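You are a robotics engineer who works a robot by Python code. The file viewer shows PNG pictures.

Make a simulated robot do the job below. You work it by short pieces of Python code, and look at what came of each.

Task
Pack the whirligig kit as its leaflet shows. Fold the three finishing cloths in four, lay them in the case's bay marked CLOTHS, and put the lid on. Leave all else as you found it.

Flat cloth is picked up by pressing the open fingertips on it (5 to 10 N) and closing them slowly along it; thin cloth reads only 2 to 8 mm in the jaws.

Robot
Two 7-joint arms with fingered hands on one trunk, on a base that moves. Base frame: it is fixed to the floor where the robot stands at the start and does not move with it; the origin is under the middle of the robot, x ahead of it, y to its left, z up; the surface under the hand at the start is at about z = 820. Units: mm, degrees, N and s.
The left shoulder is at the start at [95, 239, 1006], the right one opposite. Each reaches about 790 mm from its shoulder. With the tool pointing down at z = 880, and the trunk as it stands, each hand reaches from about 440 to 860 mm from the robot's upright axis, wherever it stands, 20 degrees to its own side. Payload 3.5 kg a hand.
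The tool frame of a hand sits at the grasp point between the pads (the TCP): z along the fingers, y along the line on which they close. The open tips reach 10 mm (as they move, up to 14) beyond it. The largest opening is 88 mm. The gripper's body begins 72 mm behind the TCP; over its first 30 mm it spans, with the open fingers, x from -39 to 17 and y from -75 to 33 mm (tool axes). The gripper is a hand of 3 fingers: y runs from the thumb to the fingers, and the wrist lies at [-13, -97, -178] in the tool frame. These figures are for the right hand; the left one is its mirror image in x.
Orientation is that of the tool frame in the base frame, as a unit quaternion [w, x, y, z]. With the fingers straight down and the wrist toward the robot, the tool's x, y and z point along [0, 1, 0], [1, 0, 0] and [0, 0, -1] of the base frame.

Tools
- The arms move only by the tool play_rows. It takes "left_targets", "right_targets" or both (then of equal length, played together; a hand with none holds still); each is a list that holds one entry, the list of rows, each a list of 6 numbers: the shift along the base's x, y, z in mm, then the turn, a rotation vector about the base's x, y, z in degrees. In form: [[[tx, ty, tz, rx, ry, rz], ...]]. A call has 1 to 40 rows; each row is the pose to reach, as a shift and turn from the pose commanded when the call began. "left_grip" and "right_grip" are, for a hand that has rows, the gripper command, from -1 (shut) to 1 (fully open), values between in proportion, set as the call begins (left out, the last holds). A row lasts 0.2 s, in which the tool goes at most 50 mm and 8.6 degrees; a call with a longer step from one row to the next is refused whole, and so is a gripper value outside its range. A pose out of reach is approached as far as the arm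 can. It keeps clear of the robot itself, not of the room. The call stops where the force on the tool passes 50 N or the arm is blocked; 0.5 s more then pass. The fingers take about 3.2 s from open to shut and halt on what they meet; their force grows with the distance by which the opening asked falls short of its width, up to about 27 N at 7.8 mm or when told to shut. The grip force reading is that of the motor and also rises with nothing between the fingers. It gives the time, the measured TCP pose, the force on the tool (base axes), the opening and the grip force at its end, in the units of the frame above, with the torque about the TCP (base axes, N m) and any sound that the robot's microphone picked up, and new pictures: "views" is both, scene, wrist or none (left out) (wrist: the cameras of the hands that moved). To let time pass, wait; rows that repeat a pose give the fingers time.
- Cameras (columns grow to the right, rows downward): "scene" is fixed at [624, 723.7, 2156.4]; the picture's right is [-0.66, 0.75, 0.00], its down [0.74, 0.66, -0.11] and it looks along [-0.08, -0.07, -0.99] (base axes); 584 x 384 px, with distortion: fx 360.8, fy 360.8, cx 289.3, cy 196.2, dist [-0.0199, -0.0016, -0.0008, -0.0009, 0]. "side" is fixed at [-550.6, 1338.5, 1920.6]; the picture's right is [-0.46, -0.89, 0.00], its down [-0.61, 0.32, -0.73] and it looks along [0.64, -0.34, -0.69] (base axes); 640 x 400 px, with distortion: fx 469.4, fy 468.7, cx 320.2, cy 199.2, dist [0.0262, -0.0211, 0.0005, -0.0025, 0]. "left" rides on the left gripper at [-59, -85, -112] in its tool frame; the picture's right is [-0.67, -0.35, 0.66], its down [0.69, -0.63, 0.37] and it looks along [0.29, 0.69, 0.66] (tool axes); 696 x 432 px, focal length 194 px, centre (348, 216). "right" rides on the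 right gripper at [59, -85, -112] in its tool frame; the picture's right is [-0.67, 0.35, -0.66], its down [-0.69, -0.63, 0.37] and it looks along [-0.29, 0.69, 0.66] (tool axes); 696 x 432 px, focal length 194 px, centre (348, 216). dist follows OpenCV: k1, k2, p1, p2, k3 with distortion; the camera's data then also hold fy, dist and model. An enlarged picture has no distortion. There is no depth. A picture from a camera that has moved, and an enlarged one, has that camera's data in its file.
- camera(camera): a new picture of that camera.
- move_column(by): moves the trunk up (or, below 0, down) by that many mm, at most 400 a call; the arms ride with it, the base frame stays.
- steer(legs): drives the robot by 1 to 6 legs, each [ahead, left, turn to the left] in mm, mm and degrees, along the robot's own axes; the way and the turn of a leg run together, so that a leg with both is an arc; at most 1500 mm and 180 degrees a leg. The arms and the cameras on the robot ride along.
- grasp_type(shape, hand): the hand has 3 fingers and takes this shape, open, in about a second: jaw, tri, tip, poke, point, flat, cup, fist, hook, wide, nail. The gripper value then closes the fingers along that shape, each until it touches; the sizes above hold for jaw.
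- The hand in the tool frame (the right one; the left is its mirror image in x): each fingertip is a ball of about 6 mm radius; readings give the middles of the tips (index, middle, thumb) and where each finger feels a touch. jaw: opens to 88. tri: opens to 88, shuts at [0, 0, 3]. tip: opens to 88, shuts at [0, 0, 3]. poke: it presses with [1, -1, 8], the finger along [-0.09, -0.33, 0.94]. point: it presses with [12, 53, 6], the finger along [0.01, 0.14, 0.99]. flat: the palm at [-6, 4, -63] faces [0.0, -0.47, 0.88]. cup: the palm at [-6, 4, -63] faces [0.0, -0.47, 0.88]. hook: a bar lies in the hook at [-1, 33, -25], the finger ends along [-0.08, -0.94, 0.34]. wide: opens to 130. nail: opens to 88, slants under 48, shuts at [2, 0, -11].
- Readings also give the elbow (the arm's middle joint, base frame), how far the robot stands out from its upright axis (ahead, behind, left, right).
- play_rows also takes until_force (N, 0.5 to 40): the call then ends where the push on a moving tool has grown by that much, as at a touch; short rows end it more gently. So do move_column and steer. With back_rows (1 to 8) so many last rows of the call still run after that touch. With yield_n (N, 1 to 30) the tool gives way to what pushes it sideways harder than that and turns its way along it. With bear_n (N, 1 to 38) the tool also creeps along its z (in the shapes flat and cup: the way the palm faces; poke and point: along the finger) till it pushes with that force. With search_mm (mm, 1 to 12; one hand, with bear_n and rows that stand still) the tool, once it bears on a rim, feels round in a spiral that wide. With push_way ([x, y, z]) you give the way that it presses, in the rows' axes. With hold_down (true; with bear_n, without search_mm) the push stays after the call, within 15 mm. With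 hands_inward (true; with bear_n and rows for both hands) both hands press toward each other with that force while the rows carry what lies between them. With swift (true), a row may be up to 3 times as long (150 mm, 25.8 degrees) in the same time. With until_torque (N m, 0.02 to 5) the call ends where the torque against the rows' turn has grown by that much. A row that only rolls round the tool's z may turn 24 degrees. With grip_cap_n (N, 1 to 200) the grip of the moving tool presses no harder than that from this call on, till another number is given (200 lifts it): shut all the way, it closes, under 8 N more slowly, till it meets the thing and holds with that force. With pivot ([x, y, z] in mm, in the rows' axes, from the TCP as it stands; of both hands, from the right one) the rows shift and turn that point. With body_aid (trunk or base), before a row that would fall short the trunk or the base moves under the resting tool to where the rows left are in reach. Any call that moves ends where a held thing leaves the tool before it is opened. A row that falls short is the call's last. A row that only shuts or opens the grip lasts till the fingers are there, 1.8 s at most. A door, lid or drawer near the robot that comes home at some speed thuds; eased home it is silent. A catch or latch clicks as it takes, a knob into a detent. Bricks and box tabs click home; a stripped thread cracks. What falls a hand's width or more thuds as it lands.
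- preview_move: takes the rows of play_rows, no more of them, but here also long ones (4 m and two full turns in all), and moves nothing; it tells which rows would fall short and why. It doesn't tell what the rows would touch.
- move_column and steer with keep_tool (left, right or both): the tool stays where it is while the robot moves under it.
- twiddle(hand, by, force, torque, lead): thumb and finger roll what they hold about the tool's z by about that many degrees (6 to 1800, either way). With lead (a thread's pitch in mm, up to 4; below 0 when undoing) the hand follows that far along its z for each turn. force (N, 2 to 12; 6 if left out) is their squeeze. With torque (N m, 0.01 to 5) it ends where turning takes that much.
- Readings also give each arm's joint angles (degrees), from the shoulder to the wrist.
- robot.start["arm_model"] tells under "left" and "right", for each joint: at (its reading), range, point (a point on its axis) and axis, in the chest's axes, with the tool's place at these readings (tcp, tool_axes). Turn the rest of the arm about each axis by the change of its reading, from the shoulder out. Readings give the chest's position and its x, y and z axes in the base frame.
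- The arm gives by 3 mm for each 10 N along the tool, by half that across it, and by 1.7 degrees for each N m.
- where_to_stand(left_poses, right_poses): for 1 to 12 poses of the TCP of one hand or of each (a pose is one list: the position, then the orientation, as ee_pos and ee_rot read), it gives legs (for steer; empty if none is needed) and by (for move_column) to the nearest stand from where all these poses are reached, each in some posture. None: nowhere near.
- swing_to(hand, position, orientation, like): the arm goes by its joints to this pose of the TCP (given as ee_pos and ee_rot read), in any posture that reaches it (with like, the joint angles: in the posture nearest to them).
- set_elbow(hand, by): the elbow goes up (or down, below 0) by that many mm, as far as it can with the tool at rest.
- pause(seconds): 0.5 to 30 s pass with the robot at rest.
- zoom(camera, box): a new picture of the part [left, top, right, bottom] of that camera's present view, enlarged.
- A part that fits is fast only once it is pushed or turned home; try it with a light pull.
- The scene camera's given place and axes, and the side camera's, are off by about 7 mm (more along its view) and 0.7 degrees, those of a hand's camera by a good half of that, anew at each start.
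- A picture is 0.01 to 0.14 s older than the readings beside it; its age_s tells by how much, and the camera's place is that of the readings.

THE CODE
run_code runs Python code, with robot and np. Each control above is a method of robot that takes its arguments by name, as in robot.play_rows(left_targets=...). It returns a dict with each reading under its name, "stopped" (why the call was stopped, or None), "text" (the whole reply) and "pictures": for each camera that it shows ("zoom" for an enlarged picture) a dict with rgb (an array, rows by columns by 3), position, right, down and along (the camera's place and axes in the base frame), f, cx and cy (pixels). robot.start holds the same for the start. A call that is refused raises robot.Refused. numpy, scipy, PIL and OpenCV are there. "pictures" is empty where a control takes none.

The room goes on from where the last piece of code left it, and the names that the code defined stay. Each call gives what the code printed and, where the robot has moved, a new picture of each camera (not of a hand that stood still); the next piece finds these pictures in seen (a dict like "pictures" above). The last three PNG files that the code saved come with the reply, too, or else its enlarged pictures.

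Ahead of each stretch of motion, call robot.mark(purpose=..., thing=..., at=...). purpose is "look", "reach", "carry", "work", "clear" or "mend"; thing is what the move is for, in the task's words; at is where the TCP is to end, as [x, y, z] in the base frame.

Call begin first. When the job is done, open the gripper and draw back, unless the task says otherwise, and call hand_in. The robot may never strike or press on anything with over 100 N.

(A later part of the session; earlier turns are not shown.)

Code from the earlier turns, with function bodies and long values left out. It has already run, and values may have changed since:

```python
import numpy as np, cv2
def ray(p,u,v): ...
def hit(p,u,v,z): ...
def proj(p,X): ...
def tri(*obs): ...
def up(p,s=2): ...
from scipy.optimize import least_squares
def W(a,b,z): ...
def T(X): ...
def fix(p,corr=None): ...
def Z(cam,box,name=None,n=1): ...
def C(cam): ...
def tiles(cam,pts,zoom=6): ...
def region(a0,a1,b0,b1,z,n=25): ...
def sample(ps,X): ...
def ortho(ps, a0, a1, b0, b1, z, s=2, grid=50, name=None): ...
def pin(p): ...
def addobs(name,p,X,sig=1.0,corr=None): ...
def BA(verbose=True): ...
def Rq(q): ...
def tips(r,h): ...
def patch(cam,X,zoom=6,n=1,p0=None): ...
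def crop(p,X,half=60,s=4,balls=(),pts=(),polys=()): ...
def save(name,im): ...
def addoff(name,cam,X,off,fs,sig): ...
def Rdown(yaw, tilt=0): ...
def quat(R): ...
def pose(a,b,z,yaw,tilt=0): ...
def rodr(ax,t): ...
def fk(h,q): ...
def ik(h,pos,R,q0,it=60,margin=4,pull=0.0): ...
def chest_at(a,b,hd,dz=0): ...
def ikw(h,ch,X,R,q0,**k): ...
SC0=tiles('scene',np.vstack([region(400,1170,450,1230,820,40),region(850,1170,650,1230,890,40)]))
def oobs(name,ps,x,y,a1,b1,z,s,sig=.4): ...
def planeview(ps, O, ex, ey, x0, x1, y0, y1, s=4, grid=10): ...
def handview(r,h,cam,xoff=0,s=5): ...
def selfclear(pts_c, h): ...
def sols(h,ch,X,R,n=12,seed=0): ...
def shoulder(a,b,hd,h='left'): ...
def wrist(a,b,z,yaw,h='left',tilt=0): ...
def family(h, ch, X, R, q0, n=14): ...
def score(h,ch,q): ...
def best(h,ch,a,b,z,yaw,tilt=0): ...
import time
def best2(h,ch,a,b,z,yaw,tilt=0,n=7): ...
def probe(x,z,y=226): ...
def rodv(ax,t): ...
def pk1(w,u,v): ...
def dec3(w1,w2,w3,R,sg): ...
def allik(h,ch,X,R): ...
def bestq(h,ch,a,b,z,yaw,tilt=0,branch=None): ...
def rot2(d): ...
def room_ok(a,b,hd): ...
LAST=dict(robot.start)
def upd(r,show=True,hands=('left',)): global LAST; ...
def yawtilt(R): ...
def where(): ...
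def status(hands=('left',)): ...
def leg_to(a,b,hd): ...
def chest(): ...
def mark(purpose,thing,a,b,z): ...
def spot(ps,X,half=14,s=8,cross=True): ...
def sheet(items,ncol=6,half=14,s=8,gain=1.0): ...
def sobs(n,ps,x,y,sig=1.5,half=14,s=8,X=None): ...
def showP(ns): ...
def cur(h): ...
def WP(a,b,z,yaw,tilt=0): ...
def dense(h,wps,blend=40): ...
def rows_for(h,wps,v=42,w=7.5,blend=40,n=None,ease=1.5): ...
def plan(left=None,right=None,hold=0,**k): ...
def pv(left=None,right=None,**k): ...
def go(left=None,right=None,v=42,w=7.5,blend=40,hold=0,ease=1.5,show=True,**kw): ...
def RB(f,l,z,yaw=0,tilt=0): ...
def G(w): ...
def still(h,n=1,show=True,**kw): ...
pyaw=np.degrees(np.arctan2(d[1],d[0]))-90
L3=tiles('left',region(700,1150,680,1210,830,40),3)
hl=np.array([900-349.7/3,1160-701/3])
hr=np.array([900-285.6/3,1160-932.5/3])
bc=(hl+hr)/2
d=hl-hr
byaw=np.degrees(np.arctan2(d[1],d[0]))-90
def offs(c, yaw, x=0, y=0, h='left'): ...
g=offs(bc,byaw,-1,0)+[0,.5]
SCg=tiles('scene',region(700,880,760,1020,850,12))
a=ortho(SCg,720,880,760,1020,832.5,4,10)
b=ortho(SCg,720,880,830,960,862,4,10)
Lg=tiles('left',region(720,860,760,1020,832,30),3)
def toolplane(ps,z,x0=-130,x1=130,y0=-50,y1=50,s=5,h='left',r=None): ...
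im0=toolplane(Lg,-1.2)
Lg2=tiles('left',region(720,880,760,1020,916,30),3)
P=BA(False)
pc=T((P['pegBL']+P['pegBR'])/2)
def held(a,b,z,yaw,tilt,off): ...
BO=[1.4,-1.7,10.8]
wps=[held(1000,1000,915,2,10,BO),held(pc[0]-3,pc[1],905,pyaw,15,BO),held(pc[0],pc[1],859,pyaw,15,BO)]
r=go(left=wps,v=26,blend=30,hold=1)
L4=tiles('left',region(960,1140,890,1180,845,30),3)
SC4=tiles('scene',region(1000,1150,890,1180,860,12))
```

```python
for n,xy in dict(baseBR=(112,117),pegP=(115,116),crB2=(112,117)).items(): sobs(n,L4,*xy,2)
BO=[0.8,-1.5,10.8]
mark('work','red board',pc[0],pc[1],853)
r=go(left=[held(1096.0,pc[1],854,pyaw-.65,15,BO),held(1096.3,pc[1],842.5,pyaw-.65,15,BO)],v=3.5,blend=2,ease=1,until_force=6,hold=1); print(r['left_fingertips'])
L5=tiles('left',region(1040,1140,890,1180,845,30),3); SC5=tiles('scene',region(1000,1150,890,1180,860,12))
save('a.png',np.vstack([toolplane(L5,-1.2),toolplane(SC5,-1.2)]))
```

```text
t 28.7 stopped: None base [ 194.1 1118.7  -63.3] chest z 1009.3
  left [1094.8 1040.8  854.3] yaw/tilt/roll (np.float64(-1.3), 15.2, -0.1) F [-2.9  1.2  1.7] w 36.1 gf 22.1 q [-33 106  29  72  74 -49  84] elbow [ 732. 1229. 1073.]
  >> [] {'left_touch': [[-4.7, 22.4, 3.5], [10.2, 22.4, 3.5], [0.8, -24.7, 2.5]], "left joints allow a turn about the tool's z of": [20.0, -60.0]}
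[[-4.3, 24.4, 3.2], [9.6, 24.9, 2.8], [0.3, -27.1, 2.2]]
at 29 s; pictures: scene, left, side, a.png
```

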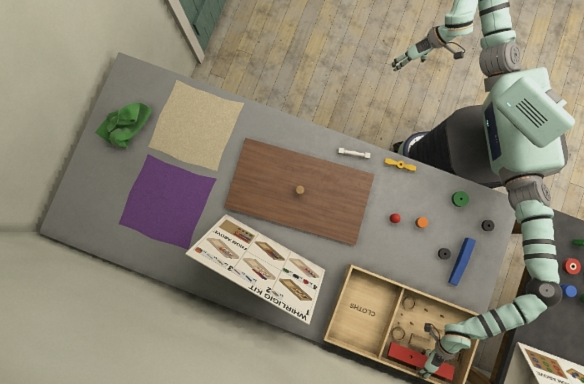

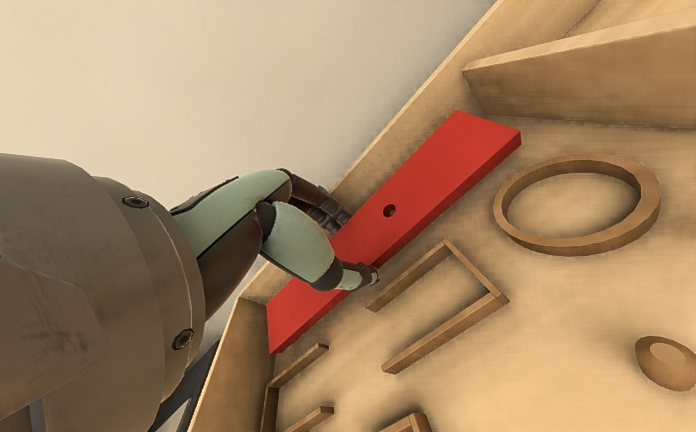

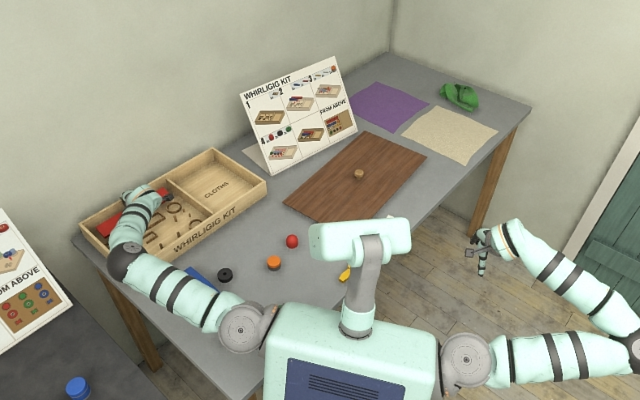

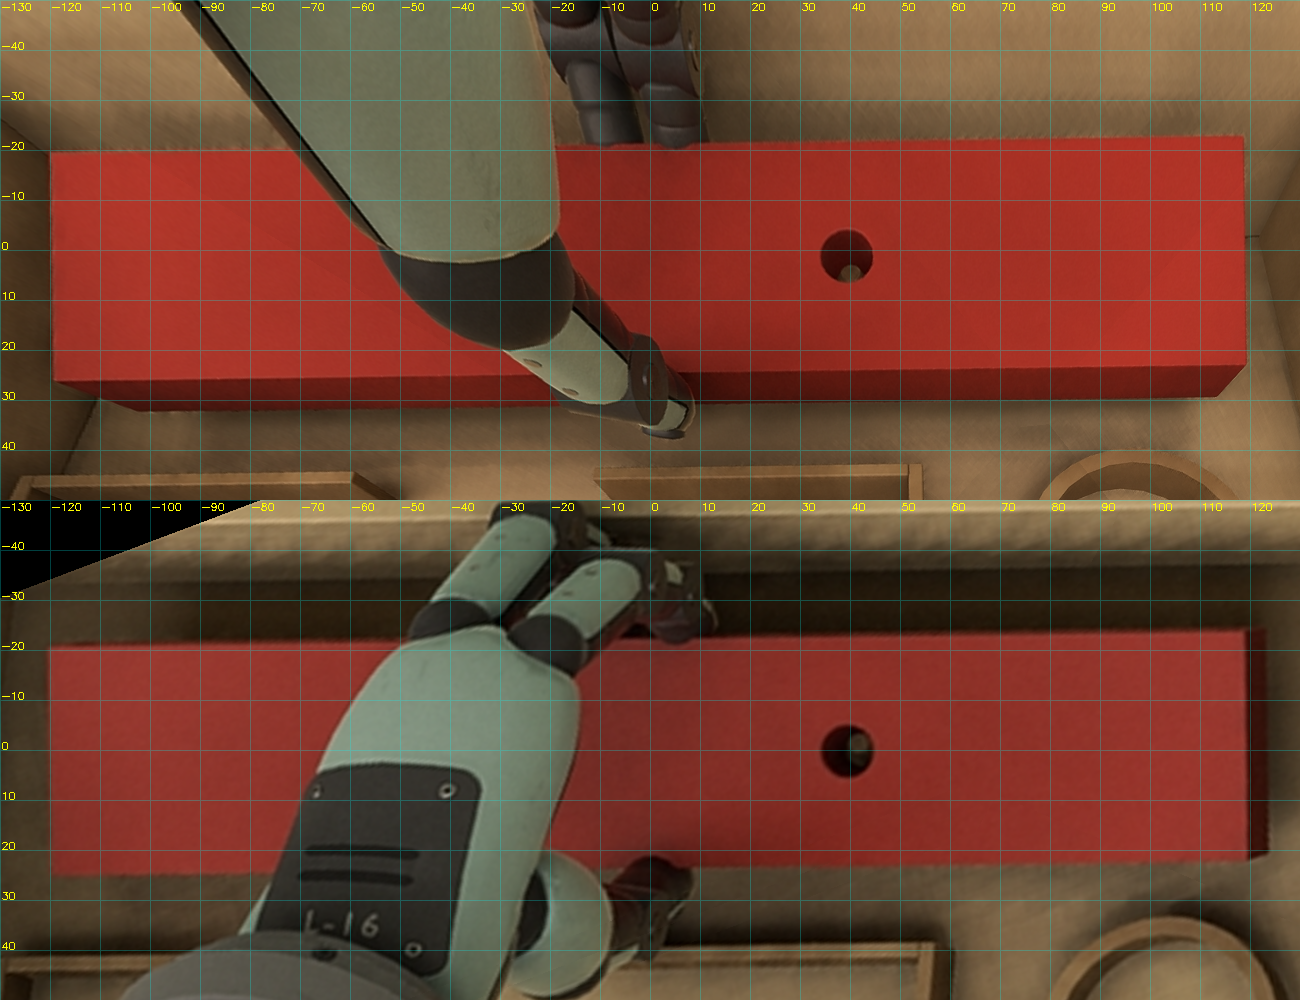

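```python
mark('clear','red board',1060,1045,915)
r=still('left',1,left_grip=G(50)); print(r['left_fingertips'])
p0=T(LAST['left_ee_pos'])
r=go(left=[WP(p0[0]-6,p0[1],885,-1,15),WP(p0[0]-50,p0[1]+5,925,5,8)],v=24,blend=15)
SC6=tiles('scene',region(1000,1150,890,1180,840,12)); L6=tiles('left',region(1040,1140,890,1180,840,30),3)
save('a.png',np.vstack([ortho(SC6,1040,1150,890,1190,840.2,4,10),ortho(L6,1040,1150,890,1190,840.2,4,10)]))
ch=chest()
for nm,v in dict(pick=(706.8,1075.2,842.5,87),pickhi=(706.8,1075.2,915,87),place=(1038,1087,851,0)).items():
    Q,S,E=allik('left',ch,W(*v[:3]),Rdown(v[3])); print(nm)
    for q_,s_,e_ in list(zip(Q,S,E))[::2]:
        if s_>2: print('  ',q_.round(),round(s_),T(e_).round())
```

```text
, 'left_touch': [None, [8.7, 49.4, -8.1], [-2.6, -36.4, 5.2]], 'right_mean force': [-0.23, 0.73, -1.05]}
[[-5.0, 31.2, 3.5], [9.7, 31.8, 3.2], [-0.1, -29.9, 2.9]]
t 32.1 stopped: None base [ 194.1 1118.7  -63.3] chest z 1007.8
  left [1044.5 1046.6  924.1] yaw/tilt/roll (np.float64(4.9), 8.0, 0.2) F [0.2 0.3 0.1] w 50.4 gf 0.1 q [-33  98  55  80  85 -85  86] elbow [ 723. 1258. 1060.]
  >> [] {"left joints allow a turn about the tool's z of": [80.0, -70.0]}
pick
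   [ 159.   16.  141.  132. -160.  -49.  119.] 4 [ 483.  925. 1213.]
   [ 153.   10.  136.  132. -146.  -52.  107.] 11 [ 466.  897. 1182.]
   [ 146.    4.  130.  132. -132.  -57.   97.] 17 [ 453.  874. 1146.]
   [ 139.   -2.  123.  132. -121.  -64.   89.] 21 [ 444.  857. 1106.]
   [ 130.   -6.  116.  132. -110.  -72.   84.] 17 [ 438.  845. 1063.]
   [ 121.   -9.  107.  132. -101.  -81.   81.] 14 [ 438.  840. 1019.]
   [111. -11.  98. 132. -92. -91.  80.] 12 [441. 841. 975.]
   [ 101.  -12.   89.  132.  -83. -102.   81.] 11 [449. 849. 931.]
   [  91.  -11.   80.  132.  -73. -114.   83.] 3 [461. 863. 890.]
   [164.  23. 145. 132. -19.  49. -72.] 2 [ 503.  956. 1238.]
   [159.  16. 141. 132.  -5.  49. -86.] 6 [ 483.  925. 1213.]
   [ 153.   10.  136.  132.    7.   52. -100.] 11 [ 466.  897. 1182.]
   [ 146.    4.  130.  132.   17.   57. -113.] 17 [ 453.  874. 1146.]
   [ 139.   -2.  123.  132.   25.   64. -125.] 21 [ 444.  857. 1106.]
   [ 130.   -6.  116.  132.   30.   72. -135.] 17 [ 438.  845. 1063.]
   [ 121.   -9.  107.  132.   33.   81. -145.] 14 [ 438.  840. 1019.]
   [ 111.  -11.   98.  132.   34.   91. -154.] 12 [441. 841. 975.]
   [ 101.  -12.   89.  132.   34.  102. -163.] 9 [449. 849. 931.]
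   [  95.  115.  -83.  132.  161. -143. -116.] 3 [ 714. 1255. 1096.]
   [  47.  119.  -41.  132.  153. -127. -130.] 11 [ 702. 1241. 1137.]
   [  29.  127.  -28.  132.  148. -113. -141.] 16 [ 687. 1222. 1174.]
   [  19.  135.  -23.  132.  146. -101. -150.] 12 [ 668. 1197. 1206.]
   [  13.  143.  -22.  132.  146.  -90. -159.] 4 [ 647. 1168. 1233.]
   [  95.  115.  -83.  132. -131.  143.  -48.] 21 [ 714. 1255. 1096.]
   [  47.  119.  -41.  132. -117.  127.  -39.] 24 [ 702. 1241. 1137.]
   [  29.  127.  -28.  132. -106.  113.  -35.] 20 [ 687. 1222. 1174.]
   [ 19. 135. -23. 132. -96. 101. -33.] 12 [ 668. 1197. 1206.]
   [ 13. 143. -22. 132. -87.  90. -32.] 4 [ 647. 1168. 1233.]
pickhi
   [ 164.    9.  130.  129. -155.  -64.  114.] 6 [ 438.  935. 1225.]
   [ 157.    4.  124.  129. -144.  -67.  104.] 13 [ 430.  906. 1193.]
   [ 149.   -1.  117.  129. -134.  -71.   96.] 21 [ 427.  881. 1157.]
   [ 141.   -4.  110.  129. -124.  -77.   89.] 19 [ 428.  862. 1117.]
   [ 132.   -6.  102.  129. -114.  -84.   84.] 17 [ 434.  848. 1076.]
   [ 122.   -8.   93.  129. -105.  -92.   80.] 15 [ 444.  841. 1034.]
   [ 112.   -7.   84.  129.  -96. -102.   78.] 16 [459. 840. 992.]
   [ 103.   -6.   76.  129.  -87. -112.   78.] 17 [477. 846. 953.]
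   [  94.   -3.   68.  129.  -77. -124.   79.] 15 [498. 858. 916.]
   [168.  12. 133. 129. -15.  64. -95.] 2 [ 444.  951. 1240.]
   [ 161.    7.  127.  129.   -5.   65. -106.] 9 [ 434.  920. 1210.]
   [ 153.    2.  121.  129.    3.   69. -118.] 17 [ 428.  893. 1176.]
   [ 145.   -2.  114.  129.   10.   74. -129.] 21 [ 427.  871. 1138.]
   [ 136.   -5.  106.  129.   15.   80. -140.] 18 [ 430.  854. 1097.]
   [ 127.   -7.   97.  129.   19.   88. -150.] 16 [ 438.  844. 1055.]
   [ 117.   -8.   89.  129.   20.   97. -160.] 12 [ 451.  840. 1013.]
   [ 89.  -1.  64. 129.  14. 130. 166.] 6 [510. 866. 899.]
   [  31.  143.  -26.  129.  161. -112. -154.] 3 [ 626. 1219. 1238.]
   [  69.  121.  -47.  129. -133.  157.  -65.] 7 [ 694. 1263. 1135.]
   [  50.  128.  -33.  129. -115.  138.  -54.] 19 [ 674. 1255. 1173.]
   [  39.  135.  -28.  129. -103.  124.  -49.] 12 [ 651. 1240. 1208.]
   [ 31. 143. -26. 129. -93. 112. -47.] 4 [ 626. 1219. 1238.]
place
   [  8.  74.  39.  77.  74. -99.  68.] 25 [ 719. 1257.  936.]
   [  0.  79.  38.  77.  78. -93.  70.] 38 [ 719. 1269.  961.]
   [ -8.  84.  37.  77.  82. -86.  71.] 51 [ 719. 1277.  988.]
   [-19.  89.  39.  77.  86. -79.  72.] 47 [ 718. 1280. 1016.]
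   [-34.  93.  46.  77.  90. -72.  72.] 32 [ 716. 1278. 1043.]
   [-57.  97.  61.  77.  94. -64.  72.] 9 [ 714. 1271. 1070.]
   [ 155.   70.  139.   77. -159.  -19.   -2.] 5 [ 694. 1095. 1176.]
   [ 149.   66.  136.   77. -133.  -23.  -19.] 11 [ 692. 1068. 1169.]
   [ 143.   61.  132.   77. -114.  -29.  -28.] 15 [ 691. 1043. 1157.]
   [136.  57. 129.  77. -99. -35. -32.] 18 [ 689. 1020. 1142.]
   [130.  54. 125.  77. -87. -43. -33.] 22 [ 688. 1000. 1122.]
   [124.  50. 120.  77. -77. -50. -31.] 27 [ 688.  983. 1099.]
   [118.  48. 116.  77. -67. -58. -29.] 31 [ 688.  971. 1074.]
   [111.  45. 111.  77. -58. -65. -25.] 36 [ 689.  963. 1047.]
   [105.  43. 106.  77. -49. -73. -20.] 41 [ 690.  960. 1020.]
   [ 98.  42. 101.  77. -40. -80. -15.] 46 [691. 962. 992.]
   [ 91.  41.  95.  77. -31. -87.  -9.] 40 [693. 969. 965.]
   [ 85.  41.  90.  77. -22. -94.  -2.] 27 [695. 981. 939.]
   [  78.   41.   85.   77.  -12. -100.    5.] 16 [698. 996. 916.]
   [  72.   42.   80.   77.   -2. -105.   13.] 6 [ 701. 1015.  896.]
   [  21.   65.   44.   77.   64. -109.   63.] 4 [ 718. 1221.  894.]
   [  14.   70.   41.   77.   69. -104.   66.] 14 [ 719. 1241.  913.]
   [   0.   79.   38.   77. -157.   93. -165.] 7 [ 719. 1269.  961.]
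   [  -8.   84.   37.   77. -148.   86. -159.] 13 [ 719. 1277.  988.]
   [ -19.   89.   39.   77. -139.   79. -153.] 19 [ 718. 1280. 1016.]
   [ -34.   93.   46.   77. -130.   72. -147.] 25 [ 716. 1278. 1043.]
   [ -57.   97.   61.   77. -121.   64. -143.] 9 [ 714. 1271. 1070.]
   [ 162.   75.  141.   77.  -17.   19. -169.] 3 [ 696. 1123. 1178.]
   [155.  70. 139.  77.  12.  19. 168.] 4 [ 694. 1095. 1176.]
   [149.  66. 136.  77.  35.  23. 150.] 11 [ 692. 1068. 1169.]
   [143.  61. 132.  77.  52.  29. 137.] 15 [ 691. 1043. 1157.]
   [136.  57. 129.  77.  63.  35. 130.] 18 [ 689. 1020. 1142.]
   [130.  54. 125.  77.  71.  43. 125.] 22 [ 688. 1000. 1122.]
   [124.  50. 120.  77.  77.  50. 122.] 27 [ 688.  983. 1099.]
   [118.  48. 116.  77.  82.  58. 121.] 31 [ 688.  971. 1074.]
   [111.  45. 111.  77.  86.  65. 120.] 36 [ 689.  963. 1047.]
   [105.  43. 106.  77.  90.  73. 120.] 41 [ 690.  960. 1020.]
   [ 98.  42. 101.  77.  94.  80. 120.] 46 [691. 962. 992.]
   [ 91.  41.  95.  77.  98.  87. 121.] 40 [693. 969. 965.]
   [ 85.  41.  90.  77. 102.  94. 122.] 27 [695. 981. 939.]
   [ 78.  41.  85.  77. 107. 100. 124.] 16 [698. 996. 916.]
   [ 72.  42.  80.  77. 111. 105. 126.] 6 [ 701. 1015.  896.]
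   [ 167.  128. -142.   77.   84.  -83.   72.] 3 [ 718. 1279. 1002.]
   [ 154.  123. -138.   77.   88.  -75.   72.] 9 [ 717. 1279. 1029.]
   [ 136.  119. -128.   77.   92.  -68.   72.] 19 [ 715. 1275. 1057.]
   [ 106.  116. -107.   77.   97.  -61.   72.] 31 [ 713. 1266. 1083.]
   [ 66. 116. -75.  77. 101. -53.  70.] 31 [ 711. 1252. 1108.]
   [ 35. 119. -53.  77. 107. -45.  68.] 28 [ 708. 1235. 1129.]
   [ 16. 123. -42.  77. 114. -38.  64.] 24 [ 706. 1214. 1148.]
   [  3. 128. -38.  77. 124. -31.  58.] 19 [ 703. 1190. 1162.]
   [ -6. 133. -37.  77. 138. -25.  47.] 14 [ 700. 1164. 1172.]
   [-14. 137. -38.  77. 159. -20.  31.] 5 [ 698. 1137. 1177.]
   [ 161.  126. -141.   77. -139.   79. -153.] 6 [ 718. 1280. 1016.]
   [ 146.  121. -134.   77. -130.   72. -147.] 13 [ 716. 1278. 1043.]
   [ 123.  117. -119.   77. -121.   64. -143.] 28 [ 714. 1271. 1070.]
   [  86.  116.  -91.   77. -111.   57. -139.] 31 [ 712. 1260. 1096.]
   [  49.  117.  -62.   77. -102.   49. -137.] 30 [ 710. 1244. 1119.]
   [  24.  121.  -46.   77.  -91.   42. -135.] 26 [ 707. 1225. 1139.]
   [   9.  125.  -40.   77.  -79.   34. -136.] 22 [ 704. 1202. 1155.]
   [  -2.  130.  -37.   77.  -64.   28. -141.] 17 [ 702. 1177. 1167.]
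   [ -10.  135.  -38.   77.  -44.   22. -151.] 12 [ 699. 1151. 1175.]
   [ -18.  140.  -39.   77.  -17.   19. -169.] 3 [ 696. 1123. 1178.]
   [-25. 144. -41.  77.  12.  19. 168.] 3 [ 694. 1095. 1176.]
at 32 s; pictures: scene, left, side, a.png
```

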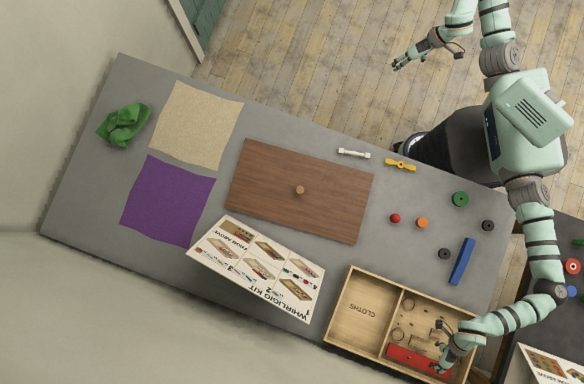

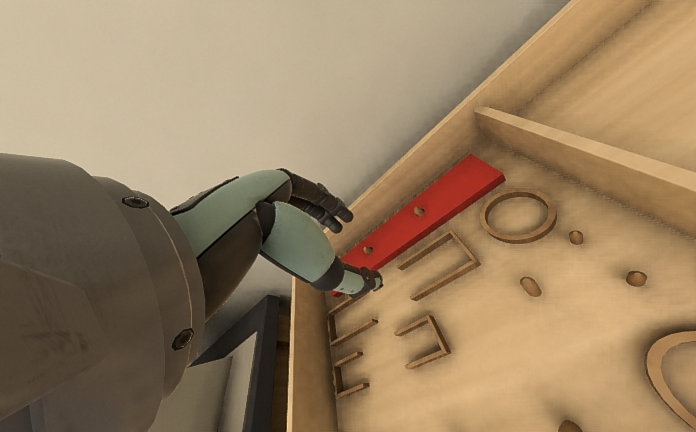

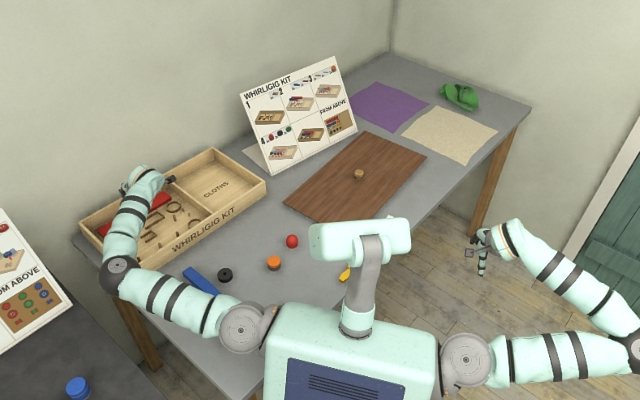

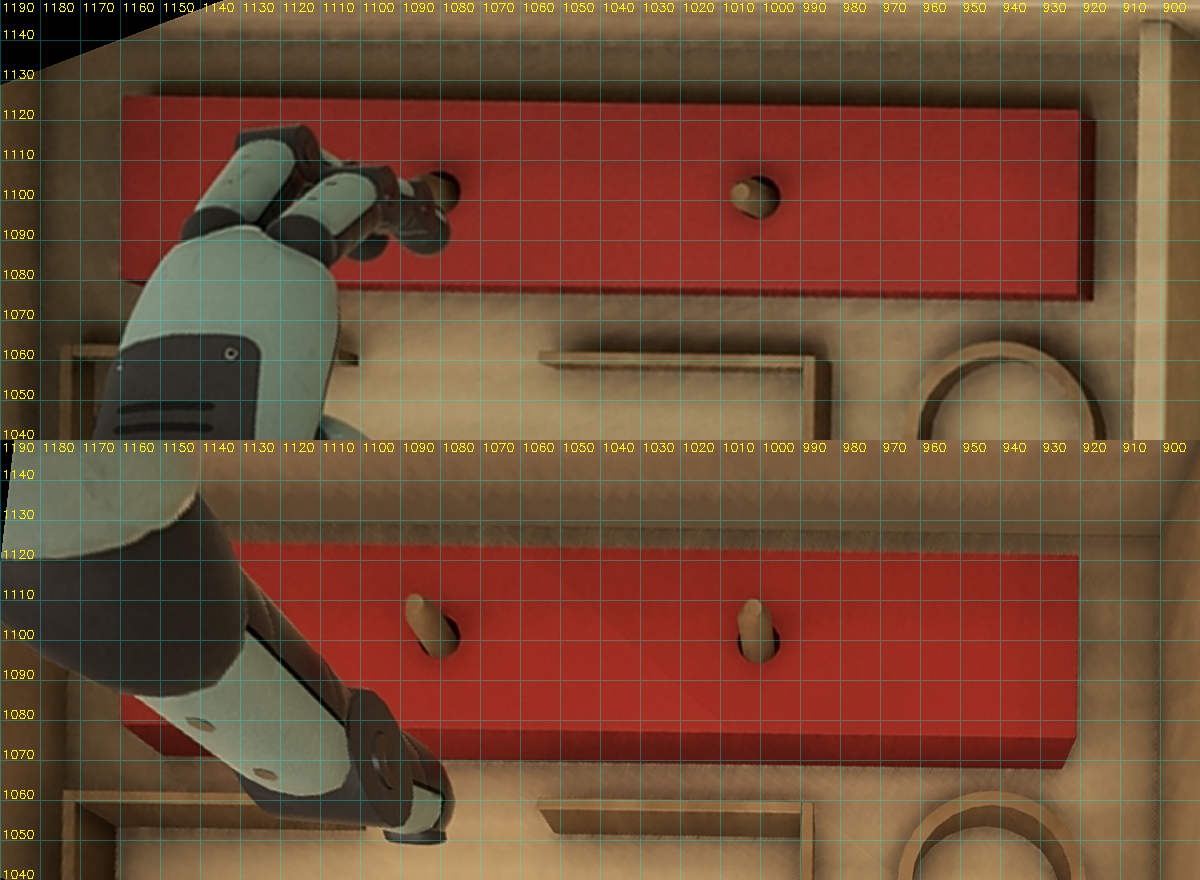

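```python
def gray(im):
    g=cv2.cvtColor(im,cv2.COLOR_RGB2GRAY).astype(np.float32); g=np.log(g+10); return cv2.GaussianBlur(g,(0,0),1)-cv2.GaussianBlur(g,(0,0),8)
def match(ps0,ps1,X0,X1,half=12,srch=10,s=4):
    a,b,z=T(X0); t=gray(ortho(ps0,a-half,a+half,b-half,b+half,z,s,0)); a1,b1,_=T(X1); H=half+srch
    im=gray(ortho(ps1,a1-H,a1+H,b1-H,b1+H,z,s,0)); c=cv2.matchTemplate(im,t,cv2.TM_CCOEFF_NORMED)
    y,x=np.unravel_index(c.argmax(),c.shape); dx=dy=0
    if 0<x<c.shape[1]-1 and 0<y<c.shape[0]-1:
        dx=.5*(c[y,x-1]-c[y,x+1])/(c[y,x-1]-2*c[y,x]+c[y,x+1]); dy=.5*(c[y-1,x]-c[y+1,x])/(c[y-1,x]-2*c[y,x]+c[y+1,x])
    return np.array([a1+srch-(y+dy)/s,b1+srch-(x+dx)/s]),float(c.max())
CASE=np.array([0,0,0.]); C0=np.array([1000,1000.])
def cs(p,c=None):
    c=CASE if c is None else c; p=np.array(p,float); q=p.copy(); q[:2]=C0+rot2(c[2])@(p[:2]-C0)+c[:2]; return q
CF={n:T(P[n]) for n in ['pegP','pegG','peg1','peg2','pinA','pinB','crB1','crS1','cNL2','cNR']}
CF['cFR']=np.array([1138,691,881.8]); CF['text']=np.array([1000,790,828.]); CF['divN']=np.array([876,893,878.]); CF['divF']=np.array([1136,893,876.])
def casefit(verbose=True):
    global CASE
    ps=tiles('scene',region(850,1160,670,1215,860,20)); A=[];B=[]
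    for n,X in CF.items():
        m,c=match(SC0,ps,W(*X),W(*cs(X)))
        if c>.85: A.append(X);B.append(m)
    o=least_squares(lambda c:np.concatenate([cs(a,c)[:2]-b for a,b in zip(A,B)]),CASE,loss='soft_l1',f_scale=.3); CASE=o.x
    if verbose: print('case',np.round(CASE,2).tolist(),'n',len(A),'res',np.abs(o.fun).max().round(2))
    return ps
casefit()
def chain(h,ch,poses,step=25,thr=22):
    # best bottleneck score along a straight path through poses; returns for each start posture
    seq=[]
    for p,q in zip(poses[:-1],poses[1:]):
        p=np.array(p,float);q=np.array(q,float); n=int(max(np.linalg.norm((q-p)[:3])/step,abs(q[3]-p[3])/5,1))
        seq+=[p+(q-p)*t for t in np.arange(n)/n]
    seq.append(np.array(poses[-1],float)); L=[]
    for v in seq:
        Q,S,E=allik(h,ch,W(*v[:3]),Rdown(*v[3:])); k=S>0; L.append((Q[k],S[k]))
    V=L[-1][1]; end=np.arange(len(V))
    for i in range(len(L)-2,-1,-1):
        Q,S=L[i]; Qn=L[i+1][0]
        if len(Q)==0 or len(Qn)==0: return []
        M=np.where(np.abs(Q[:,None]-Qn[None]).max(2)<thr,V[None],-1); j=M.argmax(1); V=np.minimum(S,M.max(1)); end=end[j]
    out=[]
    for i in np.argsort(-V):
        if V[i]<=0: break
        if all(np.abs(L[0][0][i]-o[1]).max()>70 for o in out): out.append((round(V[i]),L[0][0][i].round(),L[-1][0][end[i]].round()))
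    return out
ch=chest()
def trip(pk,pl): return [(*pk[:2],835,pk[2]),(*pk[:2],905,pk[2]),(*pl[:2],905,pl[2]),(*pl[:2],850,pl[2])]
for nm,pk,pl in [('blue',(707,1075,87),(1040,1087,0)),('prop',(452,746,5),(988,972,0)),('prop-25',(452,746,-20),(988,972,-25)),('prop180',(452,746,-175),(988,972,0)),('spin',(473,568,10),(988,1110,0)),('spin180',(473,568,-170),(988,1110,0)),
      ('jar60',(630,890,60),(1040,942,0)),('jar30',(630,890,30),(1040,942,0)),('jar0',(630,890,0),(1040,942,0)),('knob0',(650,792,0),(926,942,45)),('knob-45',(650,792,-45),(926,942,-45)),('w1 0',(708,1008,0),(926,1007,0)),('w1 60',(708,1008,60),(926,1007,30)),('w1 -90',(708,1008,-90),(926,1007,-30))]:
    print(nm)
    for o in chain('left',ch,trip(pk,pl)): print('   ',*o)
```

```text
case [4.26, 0.03, -0.55] n 11 res 0.2
blue
    21 [ 138.   -1.  125.  132. -121.  -62.   90.] [ 95.  42.  98.  76. -36. -83. -12.]
    21 [  49.  118.  -43.  132. -118.  126.  -39.] [  87.  115.  -92.   76. -111.   57. -140.]
prop
    6 [ 119.   35.  -87.  105. -150.  146.  -78.] [  -7.  111.    8.   85. -124.   69. -123.]
    6 [ 162.   18. -135.  105.  -75.   78.  -56.] [  -7.  111.    8.   85. -124.   69. -123.]
    2 [ 162.   18. -135.  105.  149.  -78.  168.] [ 17.  91.   6.  85.  84. -93.  94.]
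prop-25
    9 [ 122.   41.  -90.  116. -148.  129.  -84.] [  13.  119.  -25.   85.  -92.   39. -148.]
    9 [ 159.   28. -127.  116.  123.  -76.  163.] [  1.  90.  22.  85.  89. -75.  58.]
prop180
    21 [ 87.  54. -56. 102. 137. -87. -23.] [ 17.  91.   6.  85.  84. -93.  94.]
spin
spin180
jar60
    18 [ 133.   71. -116.  118. -112.  125.  -38.] [ 101.   95.  -98.   64. -120.   69. -136.]
    5 [ -61.  141.   81.  118. -126.  139.  -45.] [ -46.  125.   33.   64. -100.   56. -131.]
jar30
    12 [ 119.   76.  -98.  129. -141.  138.  -65.] [ 101.   95.  -98.   64. -120.   69. -136.]
    8 [ -53.  139.   73.  129. -133.  130.  -59.] [ -46.  125.   33.   64. -100.   56. -131.]
jar0
    7 [ -56.  132.   76.  140. -147.  124.  -79.] [ -46.  125.   33.   64. -100.   56. -131.]
    3 [ 124.   82. -104.  140. -147.  124.  -79.] [ -46.  125.   33.   64. -100.   56. -131.]
knob0
    19 [ 134.   67. -116.  118. -134.  107.  -78.] [ 118.   92. -111.   83. -140.  115.  -98.]
    8 [ 148.   60. -135.  118.  114.  -89.  164.] [ 128.   90. -124.   83.  118. -111.  157.]
    3 [ -59.  144.   80.  118. -145.  119.  -86.] [ -44.  126.   44.   83. -128.  106.  -92.]
    0 [ -46.  147.   64.  118.  114. -107.  170.] [ -38.  129.   35.   83.  120. -101.  153.]
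knob-45
    31 [  65.   75.  -38.  128.   89. -114.  118.] [ -6.  87.  31.  96.  95. -73.  44.]
    16 [-48. 131.  65. 128.  84. -78. 120.] [ -6.  87.  31.  96.  95. -73.  44.]
    2 [155. -21. 144. 128. 100.  56.  98.] [107.  23. 102.  96.  93. 105.  69.]
    2 [155. -21. 144. 128. -50. -56. -52.] [ 107.   23.  102.   96.  -20. -105.  -44.]
    1 [ 109.   85.  -90.  128. -147.   89. -113.] [  43.  118.  -47.   96.  -90.   37. -164.]
    1 [ -59.  129.   77.  128. -143.   84. -108.] [  43.  118.  -47.   96.  -90.   37. -164.]
w1 0
w1 60
    24 [  -8.  122.   17.  132. -123.  121.  -49.] [  16.  116.  -16.   99. -132.   94.  -97.]
    12 [ 145.  -11.  133.  132. -120.  -52.   73.] [116.  16. 107.  99. -81. -61.  20.]
    12 [ 145.  -11.  133.  132.   32.   52. -134.] [ 141.   30.  132.   99.   29.   28. -158.]
w1 -90
    16 [-29.  61.  58. 136. 117. -85.  12.] [-19.  79.  47. 104.  89. -83.  60.]
    16 [ 147.   29.  121.  136.  -58. -100. -123.] [ 103.   24.   99.  104.  -19. -106.  -37.]
    16 [139.  25. 118. 136.  57. 113. -10.] [103.  24.  99. 104.  95. 106.  76.]
    4 [ 97. 140. -97. 136. 124. -40. -12.] [ 93. 124. -92. 104.  94. -50.  59.]
    0 [ -29.   61.   58.  136. -112.   85.  144.] [   4.   65.   44.  104. -161.  106.  172.]
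at 32 s; pictures: 398_zoom.png, 399_zoom.png, 400_zoom.png
```

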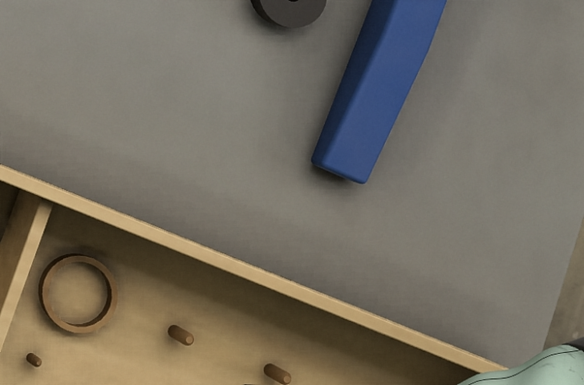

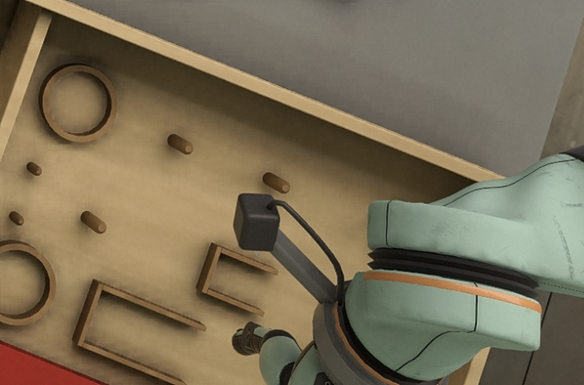

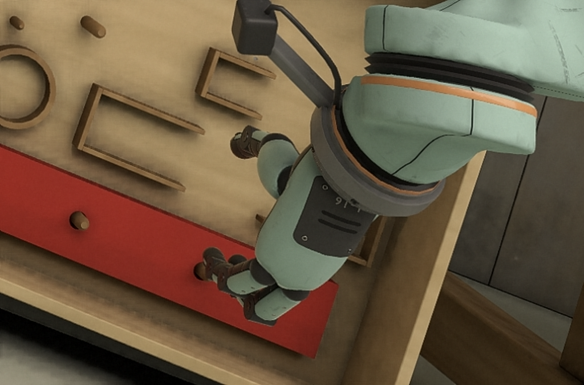

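```python
def fam(q,ch,h='left'):
    pc=fk(h,q)[2]@ch[1].T+ch[0]; s,e,w=pc[1],pc[3],pc[5]; side=np.cross(w-s,e-s)[2]
    return ('+' if q[5]>0 else '-')+('o' if side>0 else 'i')
OPT=dict(prop=[((452,746,y),(988,972,y-5)) for y in(5,-20,30)]+[((452,746,-175),(988,972,0))],spin=[((473,568,10),(988,1110,0)),((473,568,-170),(988,1110,0))],
  knob=[((650,792,y),(926,942,y2)) for y,y2 in((-45,-45),(30,45))],w1=[((708,1008,y),(926,1007,y2)) for y,y2 in((-60,-30),(0,0),(60,30))],
  w2=[((551,1129,y),(926,1069,y2)) for y,y2 in((-120,-30),(-60,-30),(0,0),(60,30),(120,30))],green=[((494,999,y),(926,1140,y2)) for y,y2 in((-120,-45),(-60,-45),(0,30),(60,30),(120,30))])
def trip2(pk,pl):
    t=trip(pk,pl); return t[:2]+[(760,(pk[1]+pl[1])/2-0,905,(pk[2]+pl[2])/2)]+t[2:] if pk[0]<600 else t
def evalstand(ch,names):
    out={}
    for n in names:
        d={}
        for pk,pl in OPT[n]:
            if bestq('left',ch,*pk[:2],835,pk[2])[0]<5 or bestq('left',ch,*pl[:2],900,pl[2])[0]<5: continue
            for sc,q0,q1 in chain('left',ch,trip2(pk,pl),step=35,thr=28):
                f=fam(q0,ch)
                if sc>d.get(f,(4,))[0]: d[f]=(sc,pk[2])
        out[n]=d
    return out
t0=time.time(); EV={}
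print('now',evalstand(chest(),OPT))
for st in [(95,1230,-90),(95,1160,-90),(130,1230,-90),(70,1200,-75),(118,1160,-75),(100,1100,-60),(127,1020,-45),(100,1150,-45),(145,950,-90),(118,1020,-75),(118,810,-75),(127,670,-45),(96,740,-60),(100,880,-90)]:
    print(st,evalstand(chest_at(*st),OPT))
print(time.time()-t0); save('a.png',np.zeros((8,8,3),np.uint8))
```

```text
now {'prop': {'+o': (18, 30), '-o': (21, -175)}, 'spin': {}, 'knob': {'-o': (31, -45), '+o': (19, 30)}, 'w1': {'+o': (24, 60), '-i': (12, 60), '+i': (12, 60)}, 'w2': {}, 'green': {}}
(95, 1230, -90) {'prop': {'-i': (10, -175), '+o': (8, 5), '-o': (10, -175), '+i': (10, -175)}, 'spin': {'-i': (13, 10), '-o': (13, 10)}, 'knob': {'-o': (43, -45), '-i': (36, -45), '+i': (36, -45), '+o': (15, 30)}, 'w1': {'-i': (44, 60), '+i': (38, -60), '-o': (21, 0), '+o': (13, 60)}, 'w2': {'+i': (20, -120), '-i': (20, -120), '+o': (14, -120)}, 'green': {'-i': (28, 120), '+i': (7, 120), '+o': (6, 120)}}
(95, 1160, -90) {'prop': {'+o': (14, 30), '-o': (7, -175), '-i': (23, -175), '+i': (23, -175)}, 'spin': {'-i': (22, -170), '-o': (22, -170), '+i': (22, -170)}, 'knob': {'-i': (35, -45), '+i': (35, -45), '-o': (33, -45), '+o': (23, 30)}, 'w1': {'-i': (40, 60), '+i': (38, -60), '+o': (17, -60), '-o': (18, 0)}, 'w2': {'+i': (22, -120), '-i': (13, -120), '+o': (12, -120)}, 'green': {'-i': (6, 120)}}
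(130, 1230, -90) {'prop': {'+o': (9, -175), '-o': (13, -175), '-i': (21, -175), '+i': (21, -175)}, 'spin': {'-i': (15, 10), '-o': (15, 10)}, 'knob': {'-o': (38, -45), '-i': (32, -45), '+i': (32, -45), '+o': (24, 30)}, 'w1': {'-i': (42, 60), '+i': (29, -60), '-o': (19, -60), '+o': (12, 60)}, 'w2': {'-i': (6, -120), '+o': (6, -120), '+i': (6, -120)}, 'green': {'-i': (18, 120)}}
(70, 1200, -75) {'prop': {}, 'spin': {}, 'knob': {'-o': (29, -45), '-i': (27, -45), '+i': (27, -45)}, 'w1': {'-i': (39, -60), '+i': (39, -60), '-o': (33, 0), '+o': (25, 60)}, 'w2': {'-i': (25, 120), '+i': (21, -120), '+o': (13, -120)}, 'green': {'+o': (22, 120), '-i': (18, 120), '+i': (17, 120)}}
(118, 1160, -75) {'prop': {'+o': (6, 5), '-o': (13, -175), '-i': (16, -175), '+i': (16, -175)}, 'spin': {'+o': (16, 10), '-o': (15, 10), '-i': (14, 10)}, 'knob': {'-o': (46, -45), '+i': (20, -45), '-i': (20, -45), '+o': (14, 30)}, 'w1': {'-i': (30, 60), '+i': (27, -60), '-o': (26, -60), '+o': (22, 60)}, 'w2': {}, 'green': {'-i': (14, 120), '+o': (12, 120), '+i': (8, 120)}}
(100, 1100, -60) {'prop': {'+o': (19, 5), '-o': (15, -20), '-i': (7, -175), '+i': (7, -175)}, 'spin': {'-o': (10, 10), '+o': (10, 10), '-i': (5, 10)}, 'knob': {'-o': (55, -45), '-i': (12, -45), '+i': (12, -45), '+o': (24, 30)}, 'w1': {'-i': (36, -60), '+i': (36, -60), '-o': (33, -60), '+o': (24, 60)}, 'w2': {'-i': (12, -120), '+o': (12, -120), '+i': (12, -120)}, 'green': {'+o': (21, 120), '-i': (6, 120), '+i': (6, 120)}}
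(127, 1020, -45) {'prop': {'+o': (28, 30), '-o': (13, -20)}, 'spin': {'-o': (18, 10), '+o': (13, 10)}, 'knob': {'-o': (47, -45), '+o': (29, 30)}, 'w1': {'-o': (31, -60), '-i': (30, -60), '+i': (30, -60), '+o': (19, 60)}, 'w2': {'+o': (10, -120), '+i': (10, -120), '-i': (10, -120)}, 'green': {'+o': (13, 120)}}
(100, 1150, -45) {'prop': {}, 'spin': {}, 'knob': {}, 'w1': {'-o': (43, -60), '-i': (19, -60), '+i': (19, -60), '+o': (24, 0)}, 'w2': {'-i': (18, -120), '+i': (18, -120), '-o': (14, -120), '+o': (17, 120)}, 'green': {'-o': (19, -120), '+o': (25, 60)}}
(145, 950, -90) {'prop': {}, 'spin': {'+o': (16, -170), '-o': (11, -170), '-i': (11, -170), '+i': (11, -170)}, 'knob': {}, 'w1': {'-i': (18, 0), '+i': (18, 0), '-o': (12, -60), '+o': (12, -60)}, 'w2': {'+i': (14, -60), '-i': (16, 120)}, 'green': {}}
(118, 1020, -75) {'prop': {'-i': (15, -175), '+i': (15, -175), '-o': (7, -175)}, 'spin': {'-i': (18, -170), '+i': (18, -170), '-o': (17, -170), '+o': (5, -170)}, 'knob': {'+o': (20, 30), '-i': (17, 30), '+i': (13, 30)}, 'w1': {'-i': (34, -60), '+i': (34, -60), '-o': (16, -60), '+o': (16, -60)}, 'w2': {'+i': (21, -120), '+o': (10, -60), '-i': (13, -60), '-o': (6, -60)}, 'green': {}}
(118, 810, -75) {'prop': {}, 'spin': {}, 'knob': {}, 'w1': {'+o': (15, -60), '-o': (15, -60), '-i': (43, 0), '+i': (43, 0)}, 'w2': {'-o': (9, 60), '+o': (7, 0), '-i': (41, 120), '+i': (25, 60)}, 'green': {}}
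(127, 670, -45) {'prop': {}, 'spin': {}, 'knob': {}, 'w1': {'-i': (42, 0), '+o': (22, -60), '+i': (42, 0), '-o': (19, 0)}, 'w2': {'-i': (42, 120), '+i': (31, 0), '+o': (13, 0), '-o': (14, 60)}, 'green': {}}
(96, 740, -60) {'prop': {}, 'spin': {}, 'knob': {'-o': (8, -45), '-i': (8, -45), '+o': (8, -45), '+i': (8, -45)}, 'w1': {'-o': (16, 0), '-i': (39, 60), '+i': (39, 60), '+o': (12, -60)}, 'w2': {'-i': (33, 120), '+i': (31, 60), '+o': (11, 0), '-o': (11, 0)}, 'green': {}}
(100, 880, -90) {'prop': {}, 'spin': {}, 'knob': {'-o': (10, -45), '-i': (10, -45), '+i': (10, -45), '+o': (9, -45)}, 'w1': {'+i': (19, 60), '-i': (19, 60), '-o': (12, 0)}, 'w2': {'-i': (16, 0), '+i': (16, 0)}, 'green': {}}
13.718204498291016
at 32 s; pictures: a.png
```

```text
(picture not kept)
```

```python
HANDPTS=np.array([[0,40,9],[0,-40,9],[9,60,-30],[-59,-85,-112],[-75,-100,-125],[13,-97,-178],[0,-60,-70]],float)
def swingsim(h,q0,q1,n=11):
    cp,cR=chest(); hp=HANDPTS*([1,1,1] if h=='left' else [-1,1,1])
    for t in np.linspace(0,1,n):
        p,R,pts,_=fk(h,np.array(q0)+(np.array(q1)-np.array(q0))*t); H=(p+hp@R.T)@cR.T+cp
        print('  %.1f'%t,T(cR@p+cp).round(),'lowest',round(H[:,2].min()),'elbow',T(cR@pts[3]+cp).round(),'toolz',np.round(T(cR@R[:,2]),1))
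def nearq(h,v,qref,minS=8):
    Q,S,E=allik(h,chest(),W(*v[:3]),Rdown(*v[3:])); k=S>minS; Q,S=Q[k],S[k]; i=np.linalg.norm(Q-qref,axis=1).argmin(); return Q[i],S[i]
q0=np.array(LAST['left_joint angles'])
for v in [(720,1075,930,80),(760,1075,950,70)]:
    q1,s=nearq('left',v,np.array([30,125,-20,128,-115,125,-45]),12); print(v,q1.round(),s); swingsim('left',q0,q1)
```

```text
(720, 1075, 930, 80) [  45.  134.  -29.  128. -112.  132.  -60.] 13.262644680184906
  0.0 [1042. 1048.  928.] lowest 913 elbow [ 723. 1257. 1060.] toolz [ 0.1  0.  -1. ]
  0.1 [1054.  958.  969.] lowest 944 elbow [ 729. 1238. 1066.] toolz [ 0.5 -0.  -0.9]
  0.2 [1027.  864. 1016.] lowest 987 elbow [ 732. 1222. 1076.] toolz [ 0.7 -0.2 -0.7]
  0.3 [ 959.  783. 1049.] lowest 997 elbow [ 733. 1208. 1088.] toolz [ 0.8 -0.4 -0.4]
  0.4 [ 867.  731. 1053.] lowest 994 elbow [ 730. 1198. 1104.] toolz [ 0.7 -0.7 -0.2]
  0.5 [ 777.  722. 1024.] lowest 1002 elbow [ 725. 1192. 1120.] toolz [ 0.4 -0.9 -0.2]
  0.6 [714. 754. 974.] lowest 947 elbow [ 717. 1190. 1138.] toolz [ 0.1 -0.9 -0.3]
  0.7 [690. 817. 926.] lowest 893 elbow [ 706. 1193. 1154.] toolz [-0.1 -0.8 -0.5]
  0.8 [698. 897. 899.] lowest 869 elbow [ 694. 1201. 1169.] toolz [-0.2 -0.6 -0.8]
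  0.9 [718. 979. 901.] lowest 880 elbow [ 680. 1213. 1182.] toolz [-0.1 -0.3 -1. ]
  1.0 [ 732. 1051.  922.] lowest 913 elbow [ 665. 1228. 1191.] toolz [-0.  0. -1.]
(760, 1075, 950, 70) [  47.  135.  -32.  123. -120.  132.  -77.] 12.279410435816544
  0.0 [1042. 1048.  928.] lowest 913 elbow [ 723. 1257. 1060.] toolz [ 0.1  0.  -1. ]
  0.1 [1058.  962.  972.] lowest 946 elbow [ 729. 1238. 1066.] toolz [ 0.5  0.  -0.9]
  0.2 [1035.  870. 1022.] lowest 994 elbow [ 733. 1221. 1076.] toolz [ 0.8 -0.1 -0.6]
  0.3 [ 973.  788. 1059.] lowest 999 elbow [ 733. 1207. 1090.] toolz [ 0.9 -0.4 -0.4]
  0.4 [ 885.  735. 1066.] lowest 1003 elbow [ 730. 1197. 1106.] toolz [ 0.7 -0.7 -0.1]
  0.5 [ 801.  722. 1037.] lowest 1018 elbow [ 724. 1192. 1123.] toolz [ 0.4 -0.9 -0. ]
  0.6 [744. 750. 987.] lowest 952 elbow [ 715. 1191. 1140.] toolz [ 0.1 -1.  -0.2]
  0.7 [726. 812. 940.] lowest 902 elbow [ 704. 1195. 1157.] toolz [-0.1 -0.9 -0.5]
  0.8 [738. 892. 915.] lowest 883 elbow [ 691. 1204. 1172.] toolz [-0.2 -0.6 -0.8]
  0.9 [760. 975. 919.] lowest 898 elbow [ 676. 1217. 1184.] toolz [-0.1 -0.3 -1. ]
  1.0 [ 772. 1051.  942.] lowest 933 elbow [ 661. 1234. 1192.] toolz [ 0. -0. -1.]
at 32 s; pictures: none, as the robot has not moved
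```

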